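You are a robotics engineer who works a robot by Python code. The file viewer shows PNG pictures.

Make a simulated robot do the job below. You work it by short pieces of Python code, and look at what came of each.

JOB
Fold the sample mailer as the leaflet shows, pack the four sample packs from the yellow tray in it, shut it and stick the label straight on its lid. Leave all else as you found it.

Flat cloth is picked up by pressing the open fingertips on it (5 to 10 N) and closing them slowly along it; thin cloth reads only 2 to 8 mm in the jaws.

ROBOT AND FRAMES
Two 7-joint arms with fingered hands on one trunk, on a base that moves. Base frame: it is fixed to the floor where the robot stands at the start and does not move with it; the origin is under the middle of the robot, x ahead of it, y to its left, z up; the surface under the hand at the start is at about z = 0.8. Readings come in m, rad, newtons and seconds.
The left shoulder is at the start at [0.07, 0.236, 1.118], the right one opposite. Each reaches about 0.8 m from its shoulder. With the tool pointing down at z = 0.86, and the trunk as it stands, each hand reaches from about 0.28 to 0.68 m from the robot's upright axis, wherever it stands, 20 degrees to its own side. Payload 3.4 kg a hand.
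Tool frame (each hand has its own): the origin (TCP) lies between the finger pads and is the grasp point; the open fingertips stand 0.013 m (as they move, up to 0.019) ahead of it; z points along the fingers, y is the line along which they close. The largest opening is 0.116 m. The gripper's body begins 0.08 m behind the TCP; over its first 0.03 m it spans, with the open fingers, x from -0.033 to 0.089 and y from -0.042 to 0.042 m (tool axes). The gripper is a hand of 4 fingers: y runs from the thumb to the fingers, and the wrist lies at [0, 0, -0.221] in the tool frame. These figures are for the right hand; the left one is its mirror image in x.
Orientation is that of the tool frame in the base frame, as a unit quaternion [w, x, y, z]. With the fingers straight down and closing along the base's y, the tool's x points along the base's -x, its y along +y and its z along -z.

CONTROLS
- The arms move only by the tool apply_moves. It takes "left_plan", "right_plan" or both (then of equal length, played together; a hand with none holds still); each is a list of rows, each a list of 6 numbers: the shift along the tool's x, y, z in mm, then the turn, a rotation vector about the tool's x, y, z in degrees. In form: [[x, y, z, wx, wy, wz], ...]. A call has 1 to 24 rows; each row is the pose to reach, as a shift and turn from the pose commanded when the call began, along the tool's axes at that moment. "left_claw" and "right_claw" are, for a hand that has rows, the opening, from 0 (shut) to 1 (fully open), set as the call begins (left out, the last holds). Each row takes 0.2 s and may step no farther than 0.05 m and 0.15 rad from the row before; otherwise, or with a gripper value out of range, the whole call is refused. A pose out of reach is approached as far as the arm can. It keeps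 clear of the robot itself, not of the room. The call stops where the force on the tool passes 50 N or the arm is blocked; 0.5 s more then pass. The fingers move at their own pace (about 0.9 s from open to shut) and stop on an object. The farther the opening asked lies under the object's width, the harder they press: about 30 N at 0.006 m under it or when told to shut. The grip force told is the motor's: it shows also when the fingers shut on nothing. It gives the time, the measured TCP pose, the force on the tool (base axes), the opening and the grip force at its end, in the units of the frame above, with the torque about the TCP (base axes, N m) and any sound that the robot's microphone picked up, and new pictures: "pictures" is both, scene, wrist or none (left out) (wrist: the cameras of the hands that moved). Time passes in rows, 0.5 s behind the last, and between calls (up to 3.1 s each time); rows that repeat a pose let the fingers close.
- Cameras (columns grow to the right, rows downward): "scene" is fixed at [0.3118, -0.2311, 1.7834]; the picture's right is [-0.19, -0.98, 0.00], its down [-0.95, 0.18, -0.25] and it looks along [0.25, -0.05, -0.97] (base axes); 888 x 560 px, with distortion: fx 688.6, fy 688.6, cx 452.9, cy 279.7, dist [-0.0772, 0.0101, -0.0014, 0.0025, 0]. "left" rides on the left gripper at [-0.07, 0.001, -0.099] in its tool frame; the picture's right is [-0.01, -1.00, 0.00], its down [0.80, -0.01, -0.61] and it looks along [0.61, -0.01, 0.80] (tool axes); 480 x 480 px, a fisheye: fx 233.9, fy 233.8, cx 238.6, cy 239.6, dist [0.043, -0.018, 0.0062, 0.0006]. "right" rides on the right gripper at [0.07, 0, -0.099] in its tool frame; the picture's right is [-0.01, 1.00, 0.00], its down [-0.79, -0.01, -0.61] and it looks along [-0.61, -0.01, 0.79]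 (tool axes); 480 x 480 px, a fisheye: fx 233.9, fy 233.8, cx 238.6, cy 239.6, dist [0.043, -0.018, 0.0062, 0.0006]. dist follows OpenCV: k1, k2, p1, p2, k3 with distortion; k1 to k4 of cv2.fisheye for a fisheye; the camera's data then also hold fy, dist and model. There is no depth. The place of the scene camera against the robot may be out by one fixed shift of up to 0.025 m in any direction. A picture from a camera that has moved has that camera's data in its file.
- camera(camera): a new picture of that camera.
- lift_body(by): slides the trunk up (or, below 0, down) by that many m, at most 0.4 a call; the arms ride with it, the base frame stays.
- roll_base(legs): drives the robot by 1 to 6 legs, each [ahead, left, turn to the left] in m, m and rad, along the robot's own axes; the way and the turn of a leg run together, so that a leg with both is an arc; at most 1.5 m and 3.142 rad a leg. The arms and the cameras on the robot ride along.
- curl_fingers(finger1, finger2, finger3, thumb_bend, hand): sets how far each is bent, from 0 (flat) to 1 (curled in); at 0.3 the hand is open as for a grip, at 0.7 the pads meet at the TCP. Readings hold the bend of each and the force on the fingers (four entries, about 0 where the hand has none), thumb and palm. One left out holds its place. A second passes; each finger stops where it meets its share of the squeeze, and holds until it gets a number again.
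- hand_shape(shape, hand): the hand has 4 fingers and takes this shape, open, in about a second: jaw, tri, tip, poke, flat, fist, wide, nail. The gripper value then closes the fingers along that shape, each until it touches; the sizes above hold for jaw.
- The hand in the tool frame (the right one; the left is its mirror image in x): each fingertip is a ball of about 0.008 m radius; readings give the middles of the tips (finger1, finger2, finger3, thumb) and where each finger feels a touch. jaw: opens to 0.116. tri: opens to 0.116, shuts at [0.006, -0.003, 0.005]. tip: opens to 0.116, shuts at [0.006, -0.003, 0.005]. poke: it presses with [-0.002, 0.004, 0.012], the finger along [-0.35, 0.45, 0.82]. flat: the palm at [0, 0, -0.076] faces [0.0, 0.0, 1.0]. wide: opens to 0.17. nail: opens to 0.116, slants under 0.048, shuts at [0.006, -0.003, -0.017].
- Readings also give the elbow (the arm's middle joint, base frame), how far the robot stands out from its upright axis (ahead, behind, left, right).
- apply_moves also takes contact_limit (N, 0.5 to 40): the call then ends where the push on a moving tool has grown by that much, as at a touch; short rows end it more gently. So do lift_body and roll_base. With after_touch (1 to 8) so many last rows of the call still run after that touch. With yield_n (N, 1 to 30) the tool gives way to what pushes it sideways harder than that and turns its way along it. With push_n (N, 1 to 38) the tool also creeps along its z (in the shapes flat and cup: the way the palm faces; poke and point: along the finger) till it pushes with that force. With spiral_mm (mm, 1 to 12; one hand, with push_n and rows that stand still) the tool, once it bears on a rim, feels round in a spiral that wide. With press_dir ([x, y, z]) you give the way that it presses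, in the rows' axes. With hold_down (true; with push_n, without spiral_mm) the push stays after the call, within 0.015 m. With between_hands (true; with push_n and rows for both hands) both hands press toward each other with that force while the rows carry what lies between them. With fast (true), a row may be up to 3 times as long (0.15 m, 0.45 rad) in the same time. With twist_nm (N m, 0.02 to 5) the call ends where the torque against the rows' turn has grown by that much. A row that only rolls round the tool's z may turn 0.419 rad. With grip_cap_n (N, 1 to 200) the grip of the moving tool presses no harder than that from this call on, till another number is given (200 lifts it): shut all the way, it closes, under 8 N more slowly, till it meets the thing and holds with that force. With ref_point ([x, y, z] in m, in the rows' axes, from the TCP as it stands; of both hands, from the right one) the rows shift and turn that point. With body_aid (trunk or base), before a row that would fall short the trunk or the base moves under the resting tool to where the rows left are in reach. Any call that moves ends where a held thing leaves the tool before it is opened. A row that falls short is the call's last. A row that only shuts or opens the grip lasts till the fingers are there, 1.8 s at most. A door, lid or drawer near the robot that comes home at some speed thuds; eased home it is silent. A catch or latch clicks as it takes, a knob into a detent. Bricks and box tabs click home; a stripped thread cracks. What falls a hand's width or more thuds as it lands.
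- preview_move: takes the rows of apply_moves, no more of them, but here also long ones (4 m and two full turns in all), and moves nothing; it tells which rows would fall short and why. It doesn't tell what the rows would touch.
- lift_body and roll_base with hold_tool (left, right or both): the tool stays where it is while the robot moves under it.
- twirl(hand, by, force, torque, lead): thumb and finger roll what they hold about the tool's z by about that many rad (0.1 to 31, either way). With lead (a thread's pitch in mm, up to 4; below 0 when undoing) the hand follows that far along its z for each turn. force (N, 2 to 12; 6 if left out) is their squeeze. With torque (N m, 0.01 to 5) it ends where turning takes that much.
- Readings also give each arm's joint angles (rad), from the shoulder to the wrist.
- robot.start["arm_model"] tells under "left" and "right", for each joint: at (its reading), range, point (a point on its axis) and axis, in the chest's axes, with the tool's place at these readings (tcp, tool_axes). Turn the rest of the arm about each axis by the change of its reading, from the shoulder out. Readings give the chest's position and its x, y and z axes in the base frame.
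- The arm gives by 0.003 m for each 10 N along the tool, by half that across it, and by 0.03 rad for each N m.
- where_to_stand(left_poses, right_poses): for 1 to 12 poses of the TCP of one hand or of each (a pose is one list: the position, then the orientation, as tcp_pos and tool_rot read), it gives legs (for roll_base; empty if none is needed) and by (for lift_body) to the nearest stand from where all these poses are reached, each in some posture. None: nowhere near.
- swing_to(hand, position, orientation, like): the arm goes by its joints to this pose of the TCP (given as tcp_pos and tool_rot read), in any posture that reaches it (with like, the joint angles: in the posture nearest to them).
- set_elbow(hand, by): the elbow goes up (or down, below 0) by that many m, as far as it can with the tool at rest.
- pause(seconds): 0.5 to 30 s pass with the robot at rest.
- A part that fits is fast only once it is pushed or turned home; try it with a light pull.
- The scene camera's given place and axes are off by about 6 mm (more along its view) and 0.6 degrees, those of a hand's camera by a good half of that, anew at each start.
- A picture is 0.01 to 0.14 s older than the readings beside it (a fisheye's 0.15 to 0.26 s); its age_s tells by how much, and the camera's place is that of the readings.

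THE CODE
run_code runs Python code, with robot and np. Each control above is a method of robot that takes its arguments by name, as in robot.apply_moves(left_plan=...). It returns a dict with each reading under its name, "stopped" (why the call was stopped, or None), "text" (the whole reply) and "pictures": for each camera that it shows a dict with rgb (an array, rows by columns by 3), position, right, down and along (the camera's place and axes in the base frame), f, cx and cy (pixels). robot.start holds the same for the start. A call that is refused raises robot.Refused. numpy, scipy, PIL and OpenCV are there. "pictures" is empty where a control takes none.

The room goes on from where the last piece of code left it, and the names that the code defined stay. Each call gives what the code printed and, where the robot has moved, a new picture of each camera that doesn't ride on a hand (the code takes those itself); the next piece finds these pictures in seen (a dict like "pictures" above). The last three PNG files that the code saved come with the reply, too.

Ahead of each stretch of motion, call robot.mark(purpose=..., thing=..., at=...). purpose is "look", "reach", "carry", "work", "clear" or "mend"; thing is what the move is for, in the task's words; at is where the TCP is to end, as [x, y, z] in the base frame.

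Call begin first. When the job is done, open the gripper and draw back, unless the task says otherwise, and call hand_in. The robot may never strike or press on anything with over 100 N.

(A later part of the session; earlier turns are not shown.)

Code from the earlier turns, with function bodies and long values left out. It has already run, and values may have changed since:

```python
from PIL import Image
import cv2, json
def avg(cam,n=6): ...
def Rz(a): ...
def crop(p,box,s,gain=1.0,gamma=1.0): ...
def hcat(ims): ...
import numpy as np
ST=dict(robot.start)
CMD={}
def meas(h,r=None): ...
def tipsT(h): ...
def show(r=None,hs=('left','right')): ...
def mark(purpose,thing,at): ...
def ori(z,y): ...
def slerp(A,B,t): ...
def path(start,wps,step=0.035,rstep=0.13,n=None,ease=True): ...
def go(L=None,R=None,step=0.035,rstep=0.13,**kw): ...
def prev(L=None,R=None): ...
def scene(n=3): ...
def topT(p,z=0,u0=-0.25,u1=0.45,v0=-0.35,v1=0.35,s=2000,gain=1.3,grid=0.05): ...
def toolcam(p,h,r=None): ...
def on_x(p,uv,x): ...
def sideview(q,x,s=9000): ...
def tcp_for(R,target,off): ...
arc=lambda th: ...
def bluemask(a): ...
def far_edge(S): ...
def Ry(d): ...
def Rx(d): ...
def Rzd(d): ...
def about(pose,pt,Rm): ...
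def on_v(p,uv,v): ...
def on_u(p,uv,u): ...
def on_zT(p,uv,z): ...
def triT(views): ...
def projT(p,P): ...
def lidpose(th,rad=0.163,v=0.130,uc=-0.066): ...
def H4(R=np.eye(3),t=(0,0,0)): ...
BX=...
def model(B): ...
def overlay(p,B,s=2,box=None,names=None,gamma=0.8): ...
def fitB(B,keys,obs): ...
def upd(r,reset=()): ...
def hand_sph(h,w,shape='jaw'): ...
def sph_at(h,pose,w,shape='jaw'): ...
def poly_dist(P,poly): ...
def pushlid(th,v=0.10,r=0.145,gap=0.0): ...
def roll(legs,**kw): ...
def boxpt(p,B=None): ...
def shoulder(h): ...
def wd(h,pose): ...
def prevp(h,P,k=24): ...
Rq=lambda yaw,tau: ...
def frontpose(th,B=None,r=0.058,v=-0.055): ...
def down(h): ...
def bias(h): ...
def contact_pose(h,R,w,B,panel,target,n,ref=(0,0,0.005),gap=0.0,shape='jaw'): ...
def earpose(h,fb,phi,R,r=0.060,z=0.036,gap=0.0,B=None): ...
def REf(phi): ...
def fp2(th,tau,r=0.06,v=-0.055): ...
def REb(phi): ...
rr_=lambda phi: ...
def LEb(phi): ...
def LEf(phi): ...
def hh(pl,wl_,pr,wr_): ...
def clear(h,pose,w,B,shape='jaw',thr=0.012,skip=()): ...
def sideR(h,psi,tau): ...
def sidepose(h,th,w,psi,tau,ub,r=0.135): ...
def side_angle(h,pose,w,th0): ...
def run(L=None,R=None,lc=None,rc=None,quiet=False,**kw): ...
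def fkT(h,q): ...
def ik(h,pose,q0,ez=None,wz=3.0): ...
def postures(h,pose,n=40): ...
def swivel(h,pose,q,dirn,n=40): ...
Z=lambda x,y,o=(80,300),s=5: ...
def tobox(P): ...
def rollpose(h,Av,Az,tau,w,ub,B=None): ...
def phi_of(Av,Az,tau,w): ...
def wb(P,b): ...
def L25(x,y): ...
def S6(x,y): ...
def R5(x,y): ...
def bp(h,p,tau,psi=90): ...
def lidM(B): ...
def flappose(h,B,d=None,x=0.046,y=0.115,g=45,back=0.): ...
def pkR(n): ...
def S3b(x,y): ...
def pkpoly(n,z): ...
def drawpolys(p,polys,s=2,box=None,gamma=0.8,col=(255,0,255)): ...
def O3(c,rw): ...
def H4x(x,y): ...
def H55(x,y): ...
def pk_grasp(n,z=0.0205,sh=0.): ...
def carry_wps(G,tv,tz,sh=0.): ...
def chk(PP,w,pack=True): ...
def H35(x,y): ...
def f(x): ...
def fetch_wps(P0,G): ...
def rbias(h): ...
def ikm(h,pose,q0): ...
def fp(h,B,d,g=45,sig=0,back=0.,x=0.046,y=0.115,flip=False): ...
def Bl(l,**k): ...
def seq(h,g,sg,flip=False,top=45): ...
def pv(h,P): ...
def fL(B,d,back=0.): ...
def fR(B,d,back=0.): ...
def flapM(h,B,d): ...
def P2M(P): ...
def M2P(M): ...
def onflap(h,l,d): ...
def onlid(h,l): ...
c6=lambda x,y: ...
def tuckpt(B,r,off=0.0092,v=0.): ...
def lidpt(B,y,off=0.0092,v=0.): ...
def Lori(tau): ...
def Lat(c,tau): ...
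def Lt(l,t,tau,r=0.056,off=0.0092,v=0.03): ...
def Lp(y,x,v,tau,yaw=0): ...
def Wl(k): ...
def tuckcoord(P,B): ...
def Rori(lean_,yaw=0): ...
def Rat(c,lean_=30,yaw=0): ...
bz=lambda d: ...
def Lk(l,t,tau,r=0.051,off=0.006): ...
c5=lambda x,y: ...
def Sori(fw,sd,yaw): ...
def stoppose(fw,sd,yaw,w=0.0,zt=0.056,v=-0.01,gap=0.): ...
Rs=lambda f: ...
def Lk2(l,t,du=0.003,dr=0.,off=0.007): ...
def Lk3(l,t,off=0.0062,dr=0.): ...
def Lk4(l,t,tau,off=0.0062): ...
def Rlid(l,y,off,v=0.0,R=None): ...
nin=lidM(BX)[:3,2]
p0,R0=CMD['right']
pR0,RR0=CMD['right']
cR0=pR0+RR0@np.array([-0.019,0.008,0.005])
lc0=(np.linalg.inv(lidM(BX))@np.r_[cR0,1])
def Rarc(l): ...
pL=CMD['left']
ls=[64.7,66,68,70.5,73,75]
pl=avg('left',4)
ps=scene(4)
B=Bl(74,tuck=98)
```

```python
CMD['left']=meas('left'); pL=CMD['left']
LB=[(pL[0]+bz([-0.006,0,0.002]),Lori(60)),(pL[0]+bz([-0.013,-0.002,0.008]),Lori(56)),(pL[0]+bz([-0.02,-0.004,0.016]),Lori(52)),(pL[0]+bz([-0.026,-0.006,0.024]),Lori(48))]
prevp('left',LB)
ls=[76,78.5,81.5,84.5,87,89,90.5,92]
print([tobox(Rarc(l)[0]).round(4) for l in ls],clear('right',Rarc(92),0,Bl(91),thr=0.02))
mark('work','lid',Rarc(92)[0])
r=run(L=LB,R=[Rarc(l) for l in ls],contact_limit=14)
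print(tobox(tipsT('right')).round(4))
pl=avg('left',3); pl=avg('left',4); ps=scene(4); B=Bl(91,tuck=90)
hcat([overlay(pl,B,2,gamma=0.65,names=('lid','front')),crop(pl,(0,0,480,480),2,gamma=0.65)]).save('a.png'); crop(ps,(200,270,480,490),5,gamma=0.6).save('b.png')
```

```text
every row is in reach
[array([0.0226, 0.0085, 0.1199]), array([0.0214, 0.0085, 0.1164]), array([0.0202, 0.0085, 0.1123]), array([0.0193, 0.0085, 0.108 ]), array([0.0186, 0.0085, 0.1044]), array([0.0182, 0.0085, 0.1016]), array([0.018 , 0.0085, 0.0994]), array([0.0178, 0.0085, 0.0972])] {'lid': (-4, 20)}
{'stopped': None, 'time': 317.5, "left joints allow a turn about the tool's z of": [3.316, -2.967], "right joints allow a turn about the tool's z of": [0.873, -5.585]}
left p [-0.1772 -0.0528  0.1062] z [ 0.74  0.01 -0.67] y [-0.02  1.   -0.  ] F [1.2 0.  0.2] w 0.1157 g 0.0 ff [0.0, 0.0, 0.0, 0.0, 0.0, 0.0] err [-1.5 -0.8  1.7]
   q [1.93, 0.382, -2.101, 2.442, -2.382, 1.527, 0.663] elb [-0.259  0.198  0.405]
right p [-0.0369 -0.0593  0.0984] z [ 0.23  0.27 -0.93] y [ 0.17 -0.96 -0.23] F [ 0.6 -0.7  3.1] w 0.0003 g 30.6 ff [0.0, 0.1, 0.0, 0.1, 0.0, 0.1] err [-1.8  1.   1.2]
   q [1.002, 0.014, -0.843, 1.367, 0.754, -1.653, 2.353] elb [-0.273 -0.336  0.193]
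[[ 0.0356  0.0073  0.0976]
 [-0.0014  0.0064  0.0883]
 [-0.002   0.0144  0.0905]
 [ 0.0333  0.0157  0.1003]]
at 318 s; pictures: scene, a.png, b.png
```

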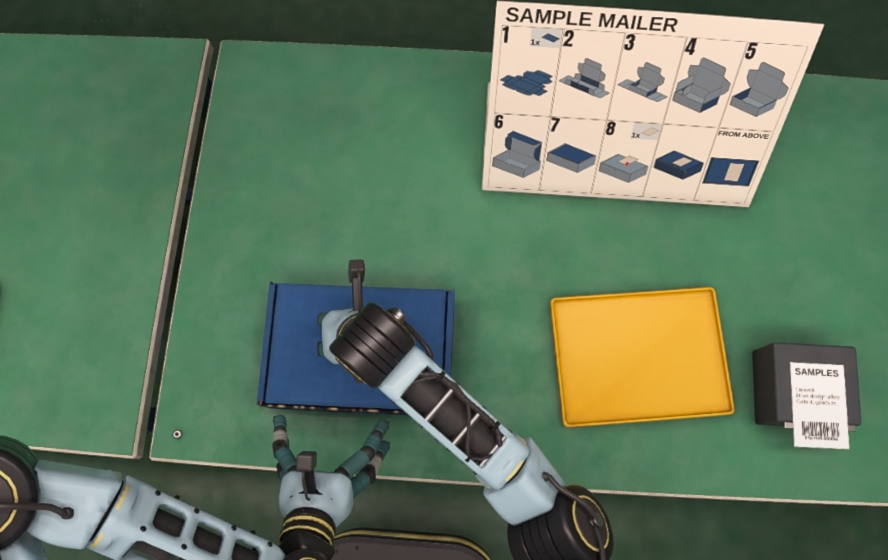

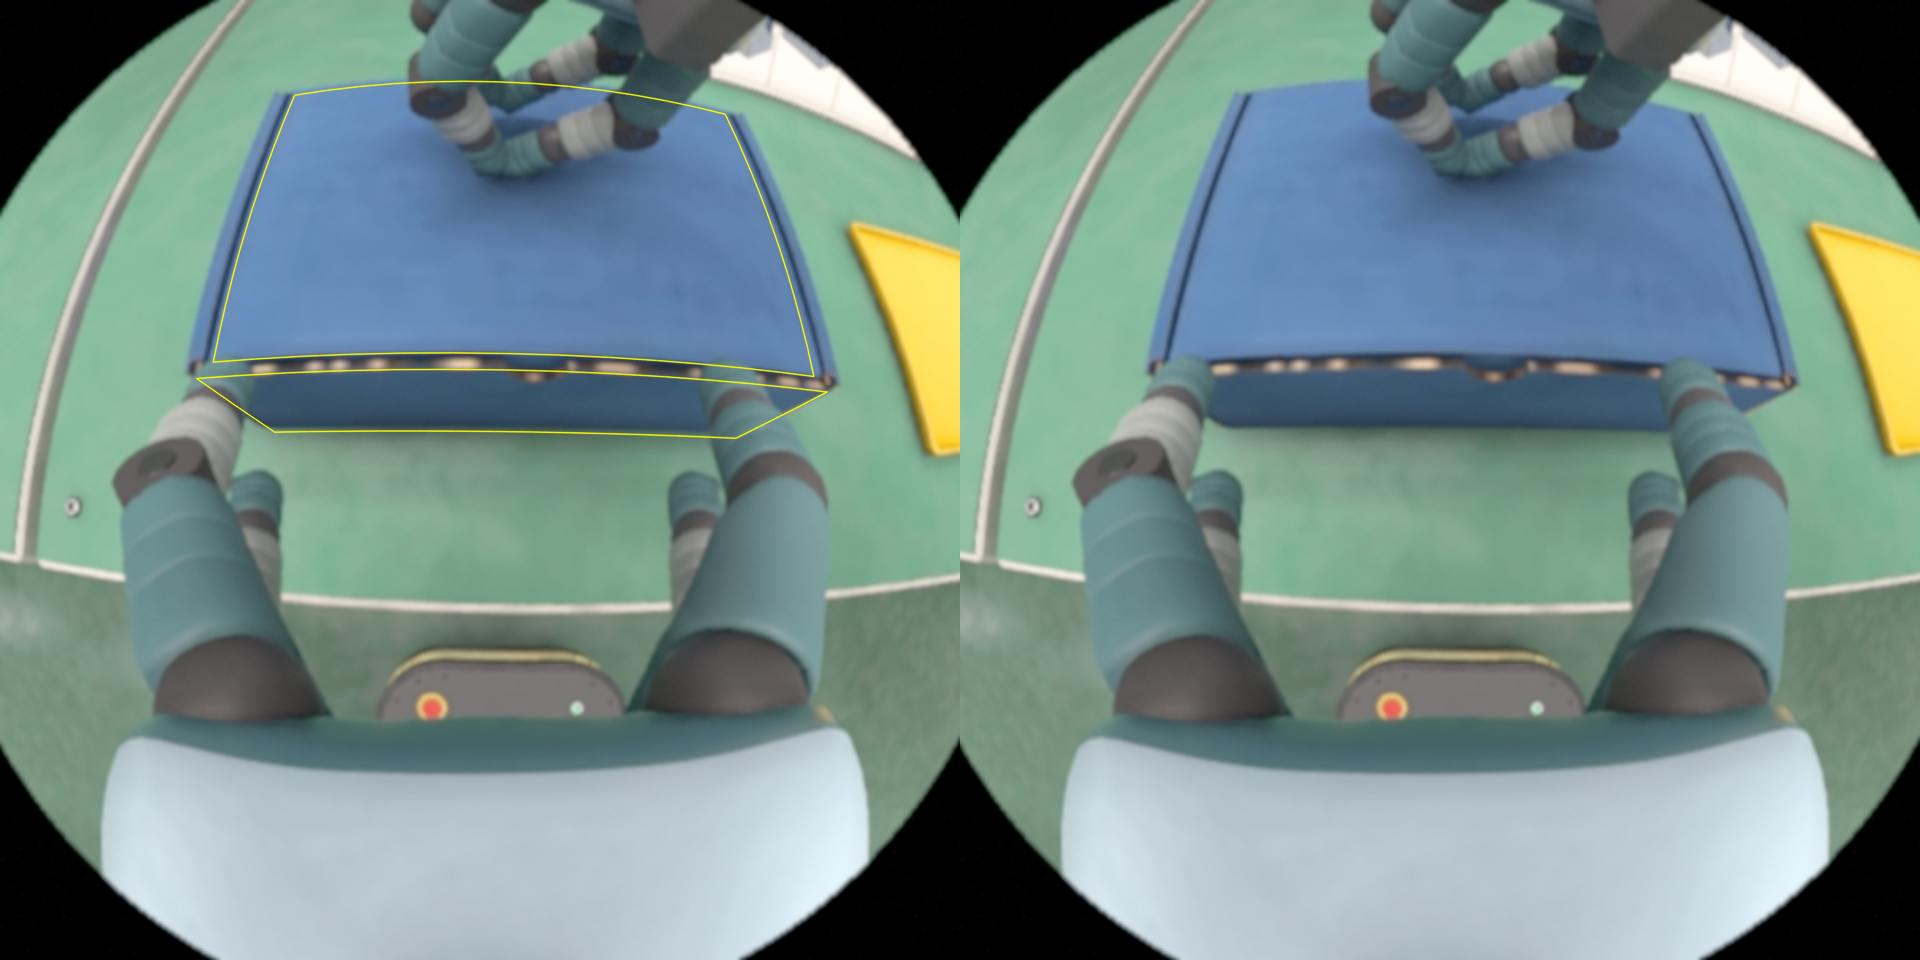

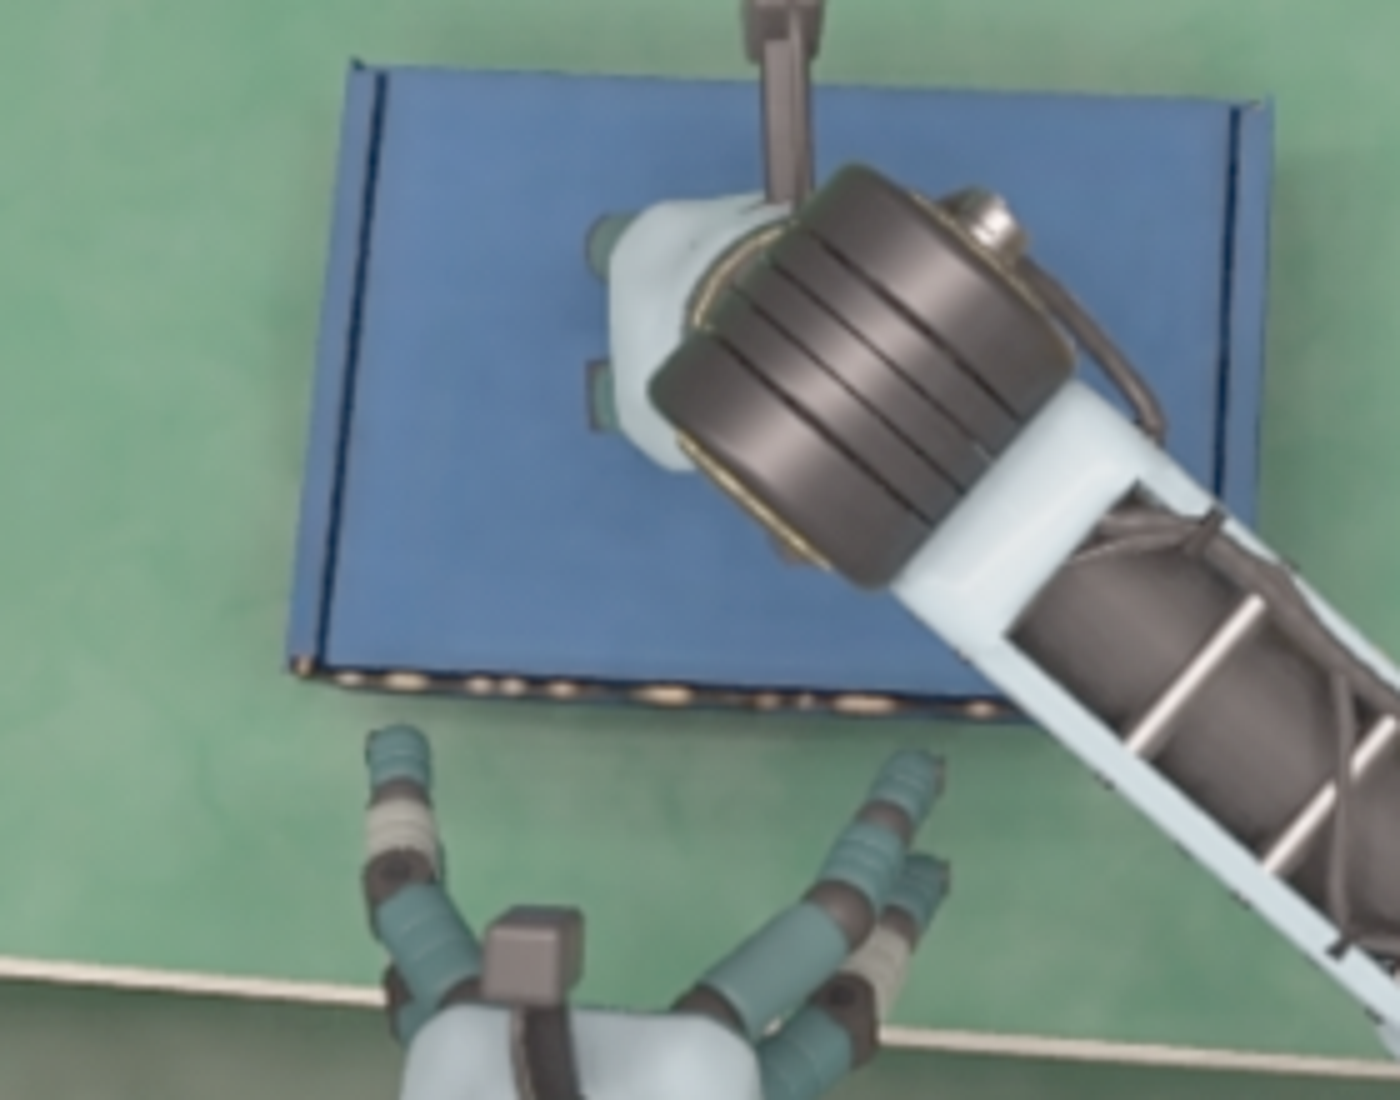

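```python
pl=avg('left',10); pr=avg('right',8)
hcat([crop(pl,(85,130,165,210),9,gamma=0.6),crop(pl,(350,135,430,215),9,gamma=0.6)]).save('a.png')
hcat([crop(pr,(0,0,480,480),2,gamma=0.65),crop(pl,(220,160,310,220),9,gamma=0.6)]).save('b.png'); pl_home=pl
```

```text
at 318 s; pictures: a.png, b.png
```

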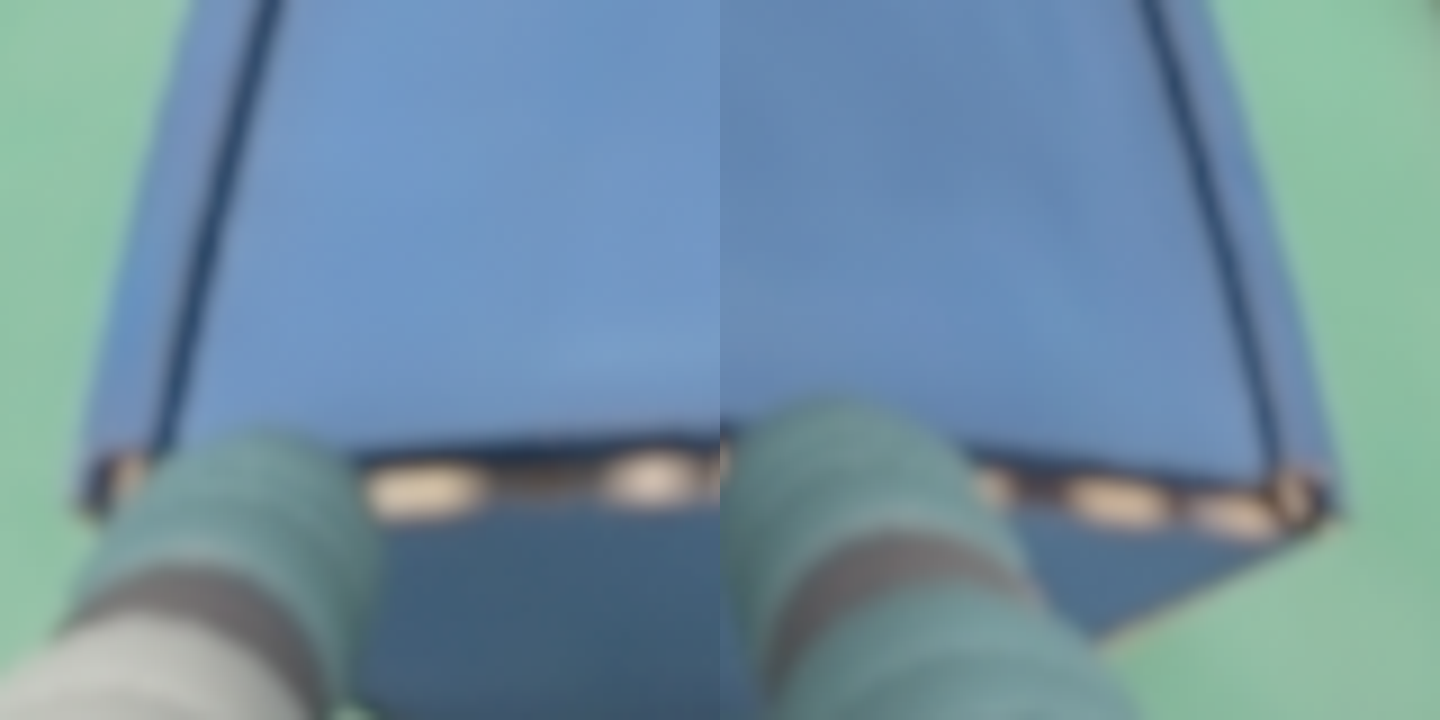

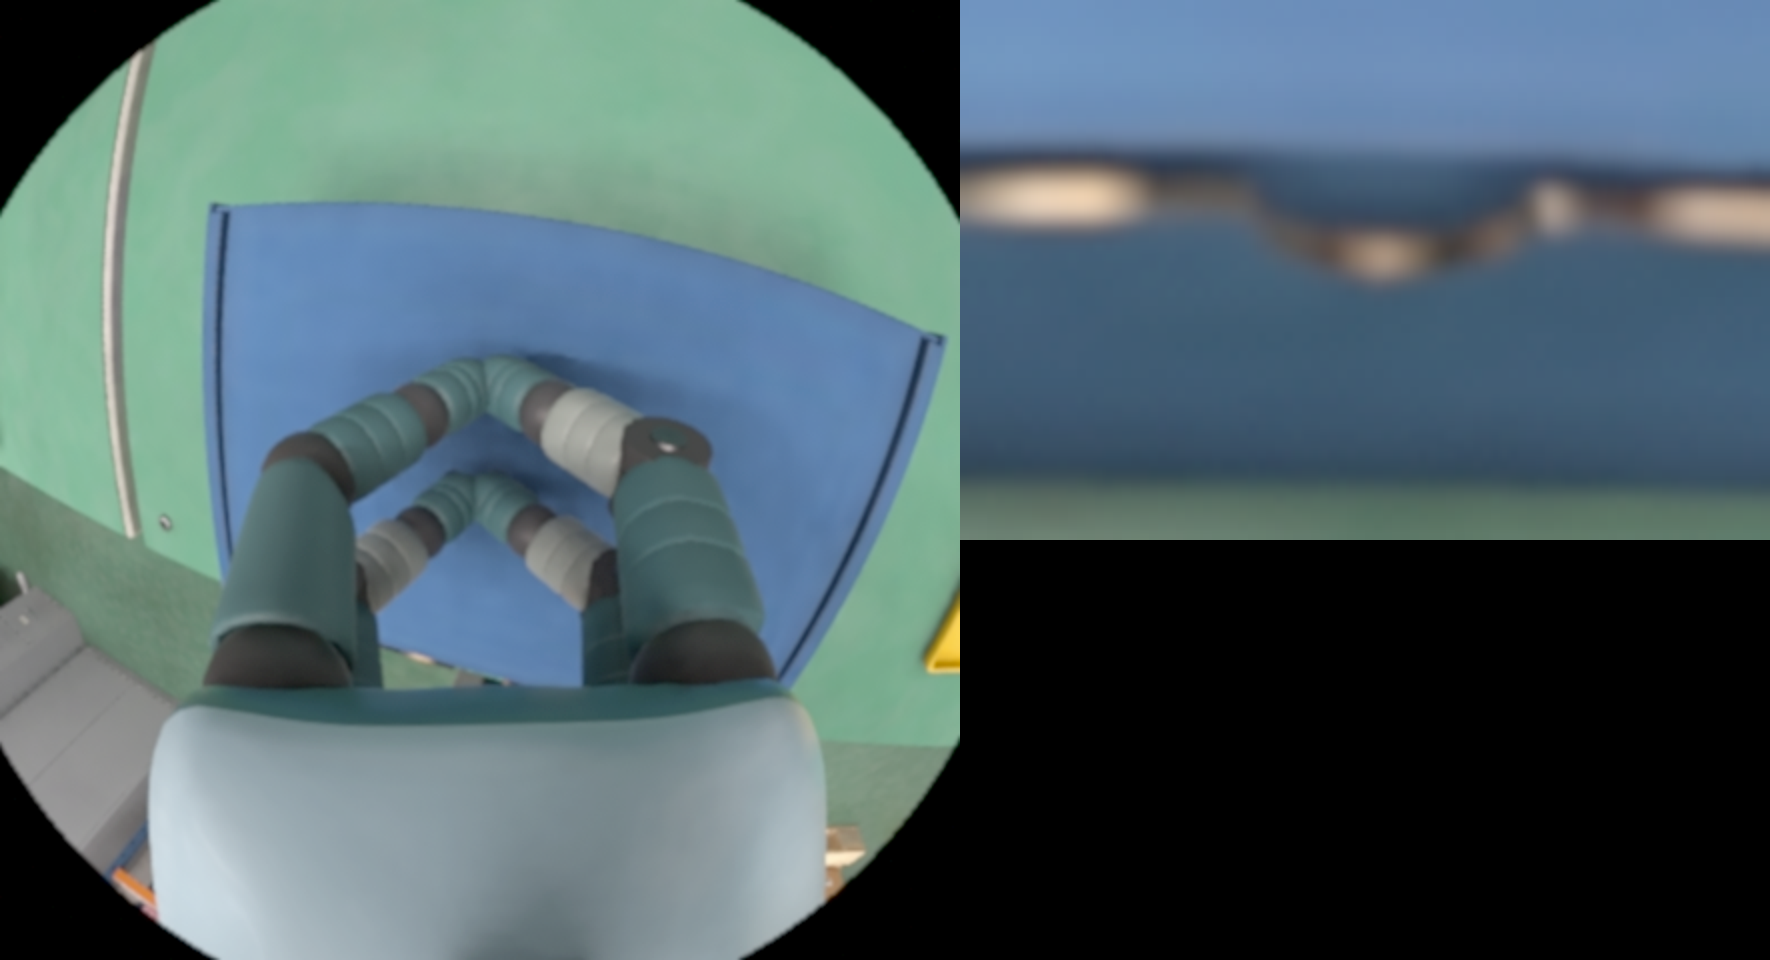

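```python
p0,R0=CMD['right']
mark('work','lid',p0-[0,0,0.006])
r=run(R=[(p0-[0,0,d],R0) for d in (0.002,0.004,0.006,0.008)],contact_limit=9)
print(r.get('heard'),tobox(tipsT('right')).round(4))
pa=avg('left',3); pa=avg('left',6)
p0,R0=CMD['right']
mark('clear','lid',p0+[0,-0.01,0.03])
r=run(R=[(p0+[0,0,0.008],R0),(p0+[0,-0.01,0.03],R0)]); print(r.get('heard'))
pb=avg('left',3); pb=avg('left',6)
hcat([crop(x,(330,125,430,215),6,gamma=0.6) for x in (pl_home,pa,pb)]).save('a.png')
hcat([crop(x,(215,155,315,215),6,gamma=0.6) for x in (pl_home,pa,pb)]).save('b.png')
```

```text
{'stopped': "stopped in row 4 (right hand): the force on the tool changed by as much as was asked; the commanded pose now lies on the row's line, as far along as the tool got", 'time': 318.9, "right joints allow a turn about the tool's z of": [0.873, -5.585], 'stopped in row 4 (right hand)': "the force on the tool changed by as much as was asked; the commanded pose now lies on the row's line, as far along as the tool got"}
right p [-0.0367 -0.0603  0.0967] z [ 0.23  0.27 -0.93] y [ 0.17 -0.96 -0.24] F [ 0.3 -1.2  1.6] w 0.0003 g 29.6 ff [0.1, 0.0, 0.0, 0.0, 0.0, 0.1] err [0. 0. 0.]
   q [0.998, 0.012, -0.841, 1.361, 0.752, -1.651, 2.349] elb [-0.275 -0.338  0.196]
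None [[ 0.0358  0.0063  0.0958]
 [-0.0011  0.0046  0.0881]
 [-0.0027  0.0146  0.0892]
 [ 0.0335  0.0147  0.0985]]
{'stopped': None, 'time': 320.1, "right joints allow a turn about the tool's z of": [0.873, -5.411]}
right p [-0.0348 -0.0701  0.1261] z [ 0.23  0.27 -0.93] y [ 0.17 -0.96 -0.24] F [-0.8  0.9  0.3] w 0.0003 g 30.3 ff [0.0, 0.1, 0.1, 0.0, 0.0, 0.1] err [ 1.8  0.1 -0.6]
   q [1.037, 0.023, -0.803, 1.389, 0.777, -1.714, 2.347] elb [-0.266 -0.338  0.203]
None
at 320 s; pictures: scene, a.png, b.png
```

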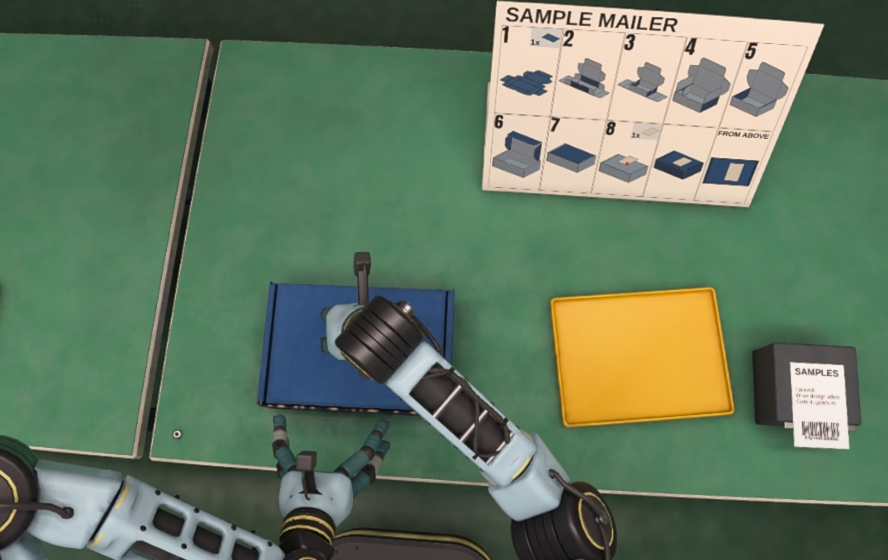

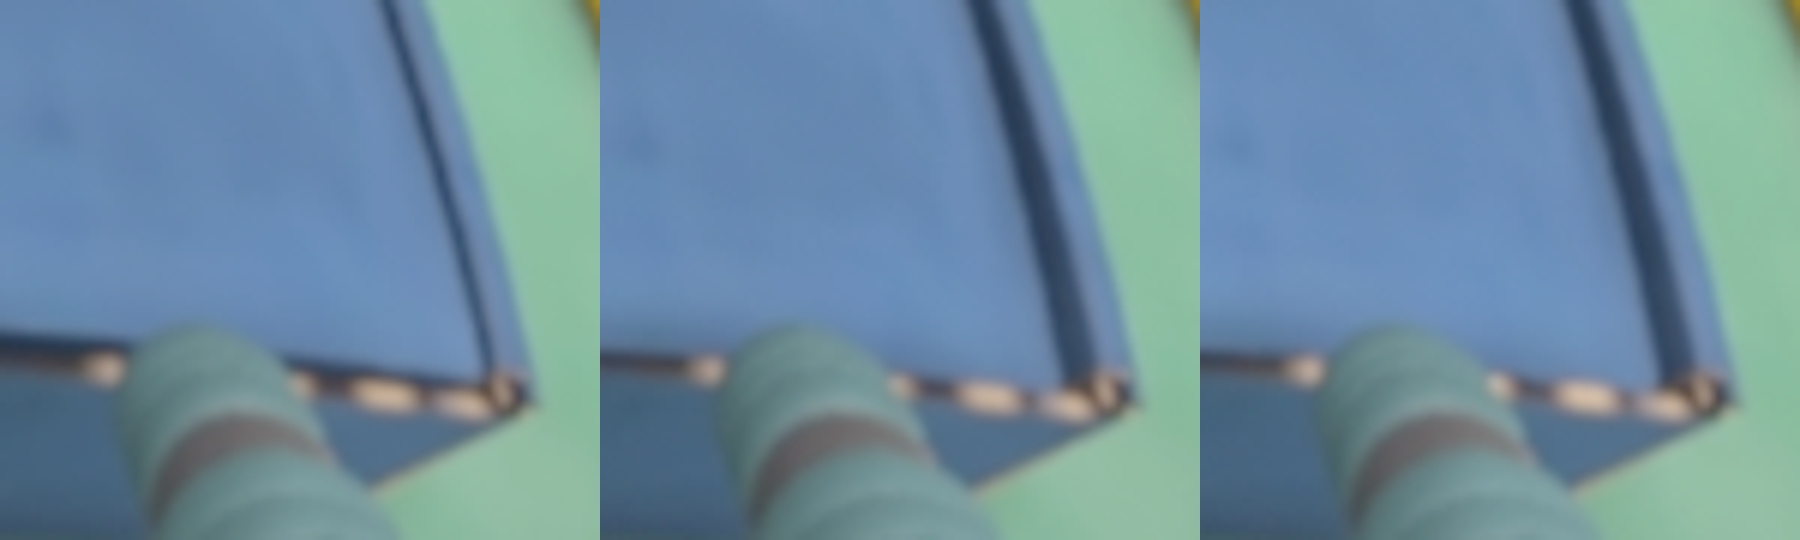

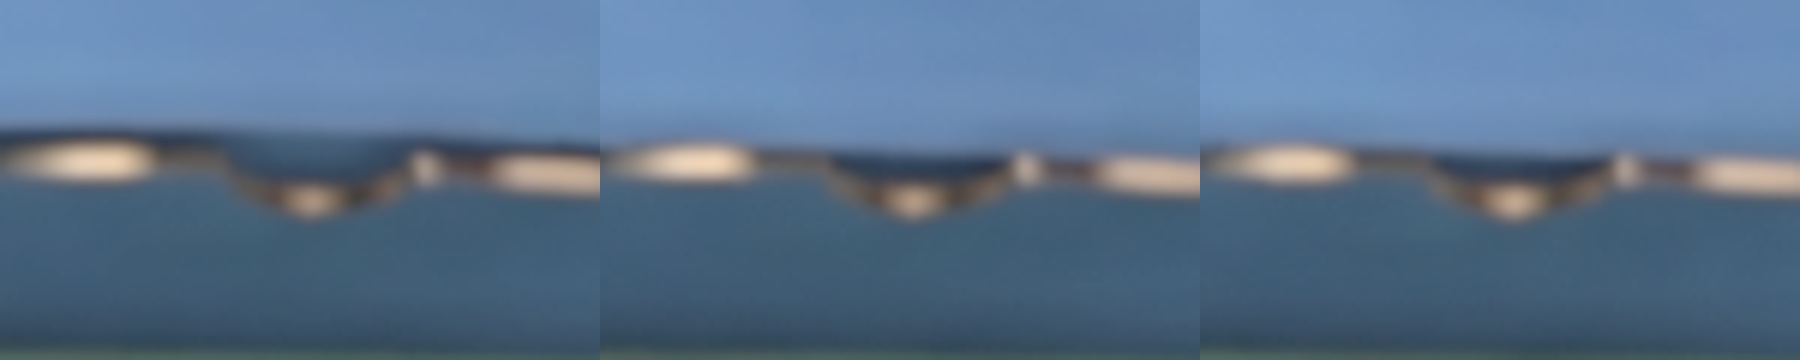

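```python
ps=scene(16)
crop(ps,(595,115,775,205),10,gamma=1.0).save('a.png')
crop(ps,(740,330,880,465),8,gamma=0.7).save('b.png')
im=topT(ps,0.07,-0.18,0.01,-0.80,-0.62,5000); (im if isinstance(im,Image.Image) else Image.fromarray(im)).save('c.png')
```

```text
at 320 s; pictures: a.png, b.png, c.png
```

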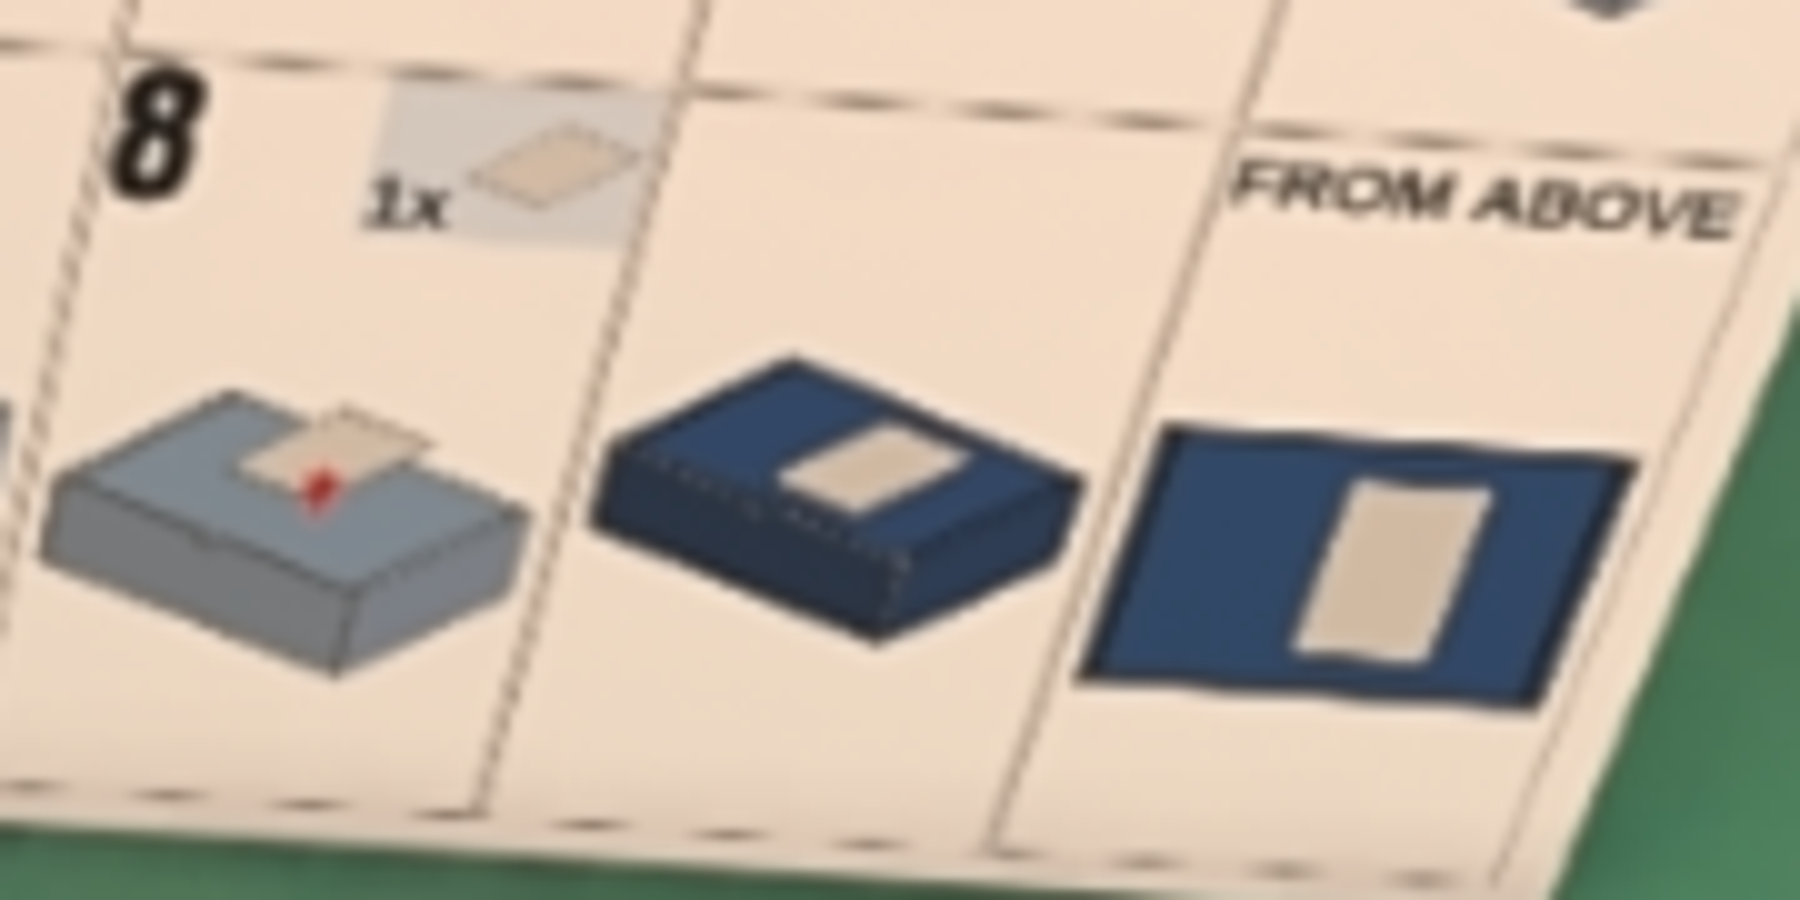

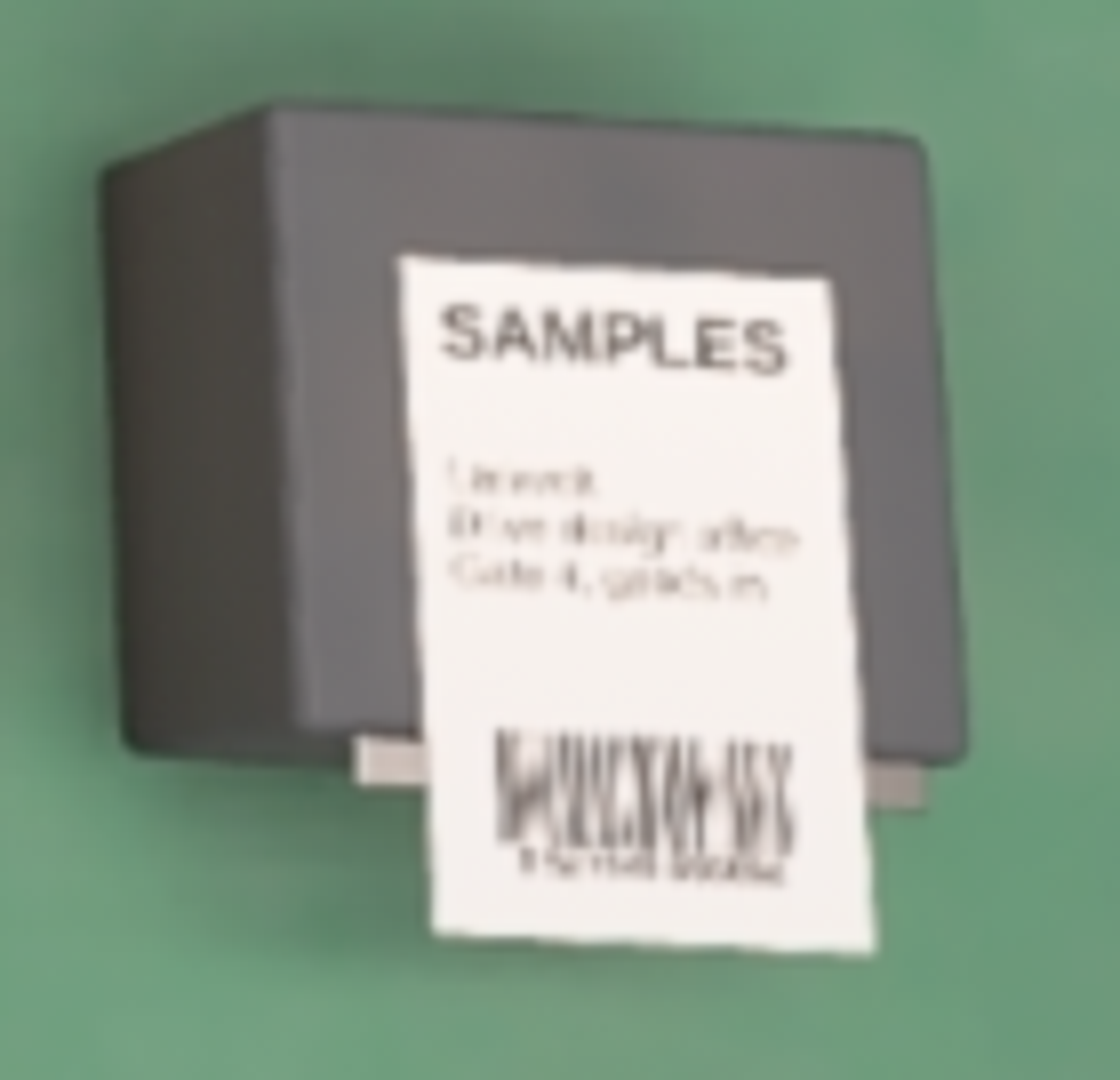

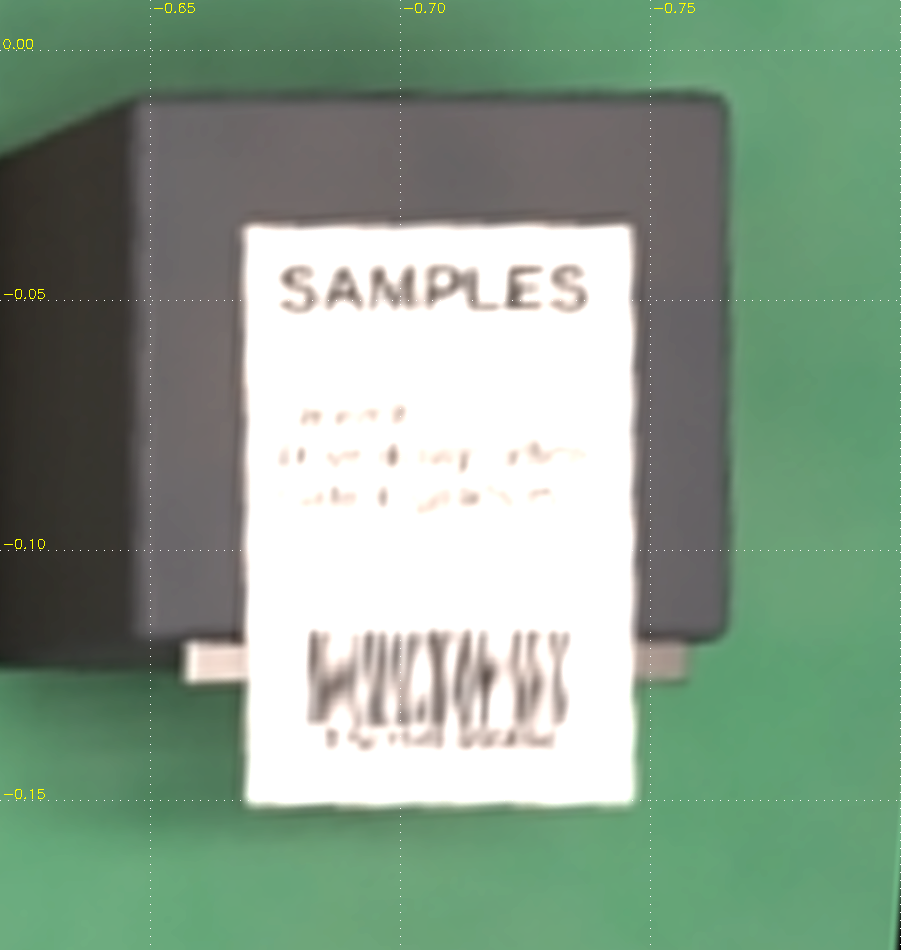

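```python
from scipy.ndimage import map_coordinates
def edge_line(img,a,b,half=3.0,n=25,m=0.12):
    a=np.array(a,float); b=np.array(b,float); d=(b-a)/np.linalg.norm(b-a); nv=np.array([-d[1],d[0]]); s=np.linspace(-half,half,49); out=[]
    for f in np.linspace(m,1-m,n):
        c=a+(b-a)*f; pts=c+s[:,None]*nv; g=map_coordinates(img,[pts[:,1],pts[:,0]],order=3)
        dg=np.abs(np.gradient(g)); k=dg.argmax(); w=np.clip(dg-0.5*dg[k],0,None); out.append(c+nv*(s*w).sum()/w.sum())
    return np.array(out)
def fit_line(P):
    c=P.mean(0); d=np.linalg.svd(P-c)[2][0]; return c,d
def inter(l1,l2):
    t=np.linalg.solve(np.c_[l1[1],-l2[1]],l2[0]-l1[0]); return l1[0]+t[0]*l1[1]
def quad(img,C,half=2.5):
    for it in range(2):
        L=[fit_line(edge_line(img,C[i],C[(i+1)%4],half)) for i in range(4)]; C=[inter(L[i-1],L[i]) for i in range(4)]
    return np.array(C)
G=ps['rgb'][...,0].astype(float)
c10=lambda x,y:[595+x/10-0.5,115+y/10-0.5]
Qb=quad(G,[c10(1165,423),c10(1640,458),c10(1535,712),c10(1073,682)],2); Ql=quad(G,[c10(1352,478),c10(1494,489),c10(1426,664),c10(1290,653)],2)
H=cv2.getPerspectiveTransform(Qb.astype(np.float32),np.float32([[.0847,.1292],[.0847,-.1292],[-.0847,-.1292],[-.0847,.1292]]))
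X=cv2.perspectiveTransform(Ql[None].astype(np.float32),H)[0]; print(X.round(4),X.mean(0).round(4))
c8=lambda x,y:[740+x/8-0.5,330+y/8-0.5]
QL=quad(G,[c8(398,254),c8(831,277),c8(877,953),c8(433,934)],2.5)
for z in (0.066,0.07,0.074): Y=np.array([on_zT(ps,q,z) for q in QL]); print(z,Y[:,:2].round(4).tolist(),Y.mean(0).round(4))
print('disp', [triT([(ps,c8(*a))] ) if False else on_zT(ps,c8(*a),z).round(4) for a,z in(((103,170),0),((122,748),0),((270,103),0.07),((303,728),0.07))])
```

```text
[[ 0.056   0.0175]
 [ 0.0556 -0.057 ]
 [-0.0582 -0.0574]
 [-0.0527  0.0181]] [ 0.0002 -0.0197]
0.066 [[[-0.0349, -0.6711, 0.066]], [[-0.0344, -0.7487, 0.066]], [[-0.1504, -0.749, 0.066]], [[-0.1505, -0.6717, 0.066]]] [[-0.0925 -0.7101  0.066 ]]
0.07 [[[-0.0355, -0.6692, 0.07]], [[-0.0351, -0.7464, 0.07]], [[-0.1506, -0.7467, 0.07]], [[-0.1507, -0.6698, 0.07]]] [[-0.093 -0.708  0.07 ]]
0.074 [[[-0.0362, -0.6672, 0.074]], [[-0.0358, -0.7441, 0.074]], [[-0.1508, -0.7444, 0.074]], [[-0.1509, -0.6678, 0.074]]] [[-0.0934 -0.7059  0.074 ]]
disp [array([[-0.0098, -0.647 ,  0.    ]]), array([[-0.1166, -0.6466,  0.    ]]), array([[-0.0093, -0.6471,  0.07  ]]), array([[-0.1173, -0.648 ,  0.07  ]])]
at 320 s; pictures: none, as the robot has not moved
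```

```python
BX.update(lid=92.5,tuck=89,dL=90,dR=90)
for h in CMD: CMD[h]=meas(h)
RLB=ori([1,0,0],[0,0,1])
def pitchR(b,yaw=0): return Rzd(yaw)@Ry(b)@RLB
print(pitchR(20)[:,2].round(2))
mR=CMD['right']; preL=(np.array([-0.185,-0.708,0.071]),RLB)
Rs=lambda f:slerp(mR[1],RLB,f)
WR=[(np.array([-0.035,-0.2,0.16]),Rs(0.18)),(np.array([-0.06,-0.38,0.155]),Rs(0.48)),(np.array([-0.145,-0.56,0.115]),Rs(0.8)),(np.array([-0.195,-0.67,0.082]),Rs(0.97)),preL]
PR=path(mR,WR,0.045,0.14); print(len(PR),[wd('right',P) for P in PR])
waitL=(boxpt((0.02,0.115,0.15)),Lori(18))
mL=CMD['left']; PL=path(mL,[(boxpt((-0.095,0.06,0.14)),Lori(36)),waitL],0.03,0.1)
PL=[mL]*2+PL
print([hh(PL[min(i,len(PL)-1)],0.116,PR[i],0.02) for i in range(12)],[clear('left',P,0.116,BX) for P in PL],[clear('right',P,0.022,BX) for P in PR])
print(pv('right',PR+[(np.array([-0.143,-0.708,0.07]),RLB),(np.array([-0.16,-0.708,0.11]),RLB)])[:300]); print(pv('left',PL)[:100])
```

```text
[ 0.94  0.   -0.34]
17 [0.469, 0.445, 0.422, 0.395, 0.366, 0.338, 0.313, 0.292, 0.267, 0.253, 0.253, 0.268, 0.296, 0.335, 0.38, 0.43, 0.45]
[0.086, 0.082, 0.08, 0.102, 0.139, 0.178, 0.228, 0.272, 0.315, 0.356, 0.395, 0.437] [{}, {}, {}, {}, {}, {}, {}, {}, {}, {}] [{}, {}, {}, {}, {}, {}, {}, {}, {}, {}, {}, {}, {}, {}, {}, {}, {}]
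every row is in reach
right fingertips at the last pose, as now bent (base frame): [[0.228, -0.706, 0.916], [0.217, -0.742, 0.913], [0.218, -0.742, 0.904], [0.227, -0.707, 0.907]]
every row is in reach
left fingertips at the last pose, as now bent (base frame): [[0.571, 0.033, 0.
at 320 s; pictures: scene
```

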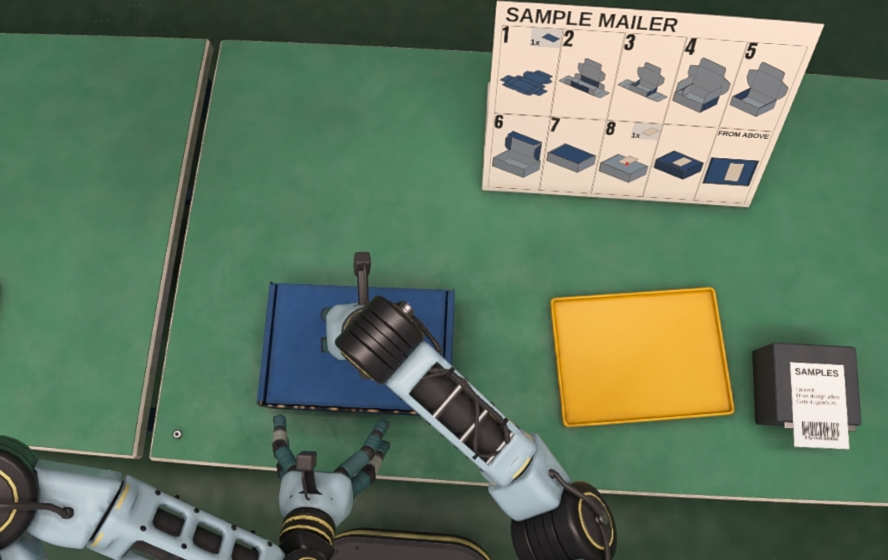

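```python
def dclear(P,w):
    S,rr=sph_at('right',P,w); o=[]
    for lo,hi in(((-0.118,-0.765,0),(-0.009,-0.647,0.07)),((-0.151,-0.747,0.068),(-0.035,-0.669,0.072)),((-0.2255,-1.2,-0.03),(0.5,0.2,0.0)),((-0.14,-0.61,0),(0.07,-0.34,0.025))):
        o.append(round(float((np.linalg.norm(np.maximum(np.maximum(np.array(lo)-S,S-np.array(hi)),0),axis=1)-rr).min())*1000))
    return o
D=np.array([dclear(P,0.024) for P in path(mR,WR,0.015,0.1)]); print(D.min(0))
if D.min()>8:
    mark('reach','label',preL[0])
    r=run(L=PL,R=PR,lc=0.26,rc=0.21,grip_cap_n=10)
    pr=avg('right',3); pr=avg('right',8); ps=scene(12); pl=avg('left',4)
    LBL=np.array([[-0.0355,-0.6692,0.07],[-0.0351,-0.7464,0.07],[-0.1506,-0.7467,0.07],[-0.1507,-0.6698,0.07]])
    hcat([drawpolys(pr,[LBL],2,(0,0,480,480)),crop(pr,(120,60,360,300),4,gamma=0.8)]).save('a.png'); crop(pl,(0,0,480,480),2,gamma=0.7).save('b.png')
```

```text
[47 24 15 52]
{'stopped': None, 'time': 325.2, "left joints allow a turn about the tool's z of": [2.443, -3.491], "right joints allow a turn about the tool's z of": [2.443, -4.712]}
left p [-0.0362  0.0479  0.1471] z [ 0.31  0.   -0.95] y [-0.02  1.   -0.  ] F [-0.1  0.2  0.2] w 0.0284 g 0.0 ff [0.0, 0.0, 0.0, 0.1, 0.0, 0.0] err [-0.9  1.7 -2.9]
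   q [2.004, 0.702, -2.004, 1.751, -1.548, 1.208, -0.524] elb [-0.301  0.277  0.408]
right p [-0.1864 -0.7078  0.072 ] z [1. 0. 0.] y [-0. -0.  1.] F [0.2 0.5 0.4] w 0.0244 g 0.0 ff [0.1, 0.1, 0.1, 0.1, 0.1, 0.0] err [-1.4  0.2  1. ]
   q [-0.867, 0.754, 0.658, 1.574, 0.028, 0.59, 0.935] elb [-0.646 -0.552  0.19 ]
at 325 s; pictures: scene, a.png, b.png
```

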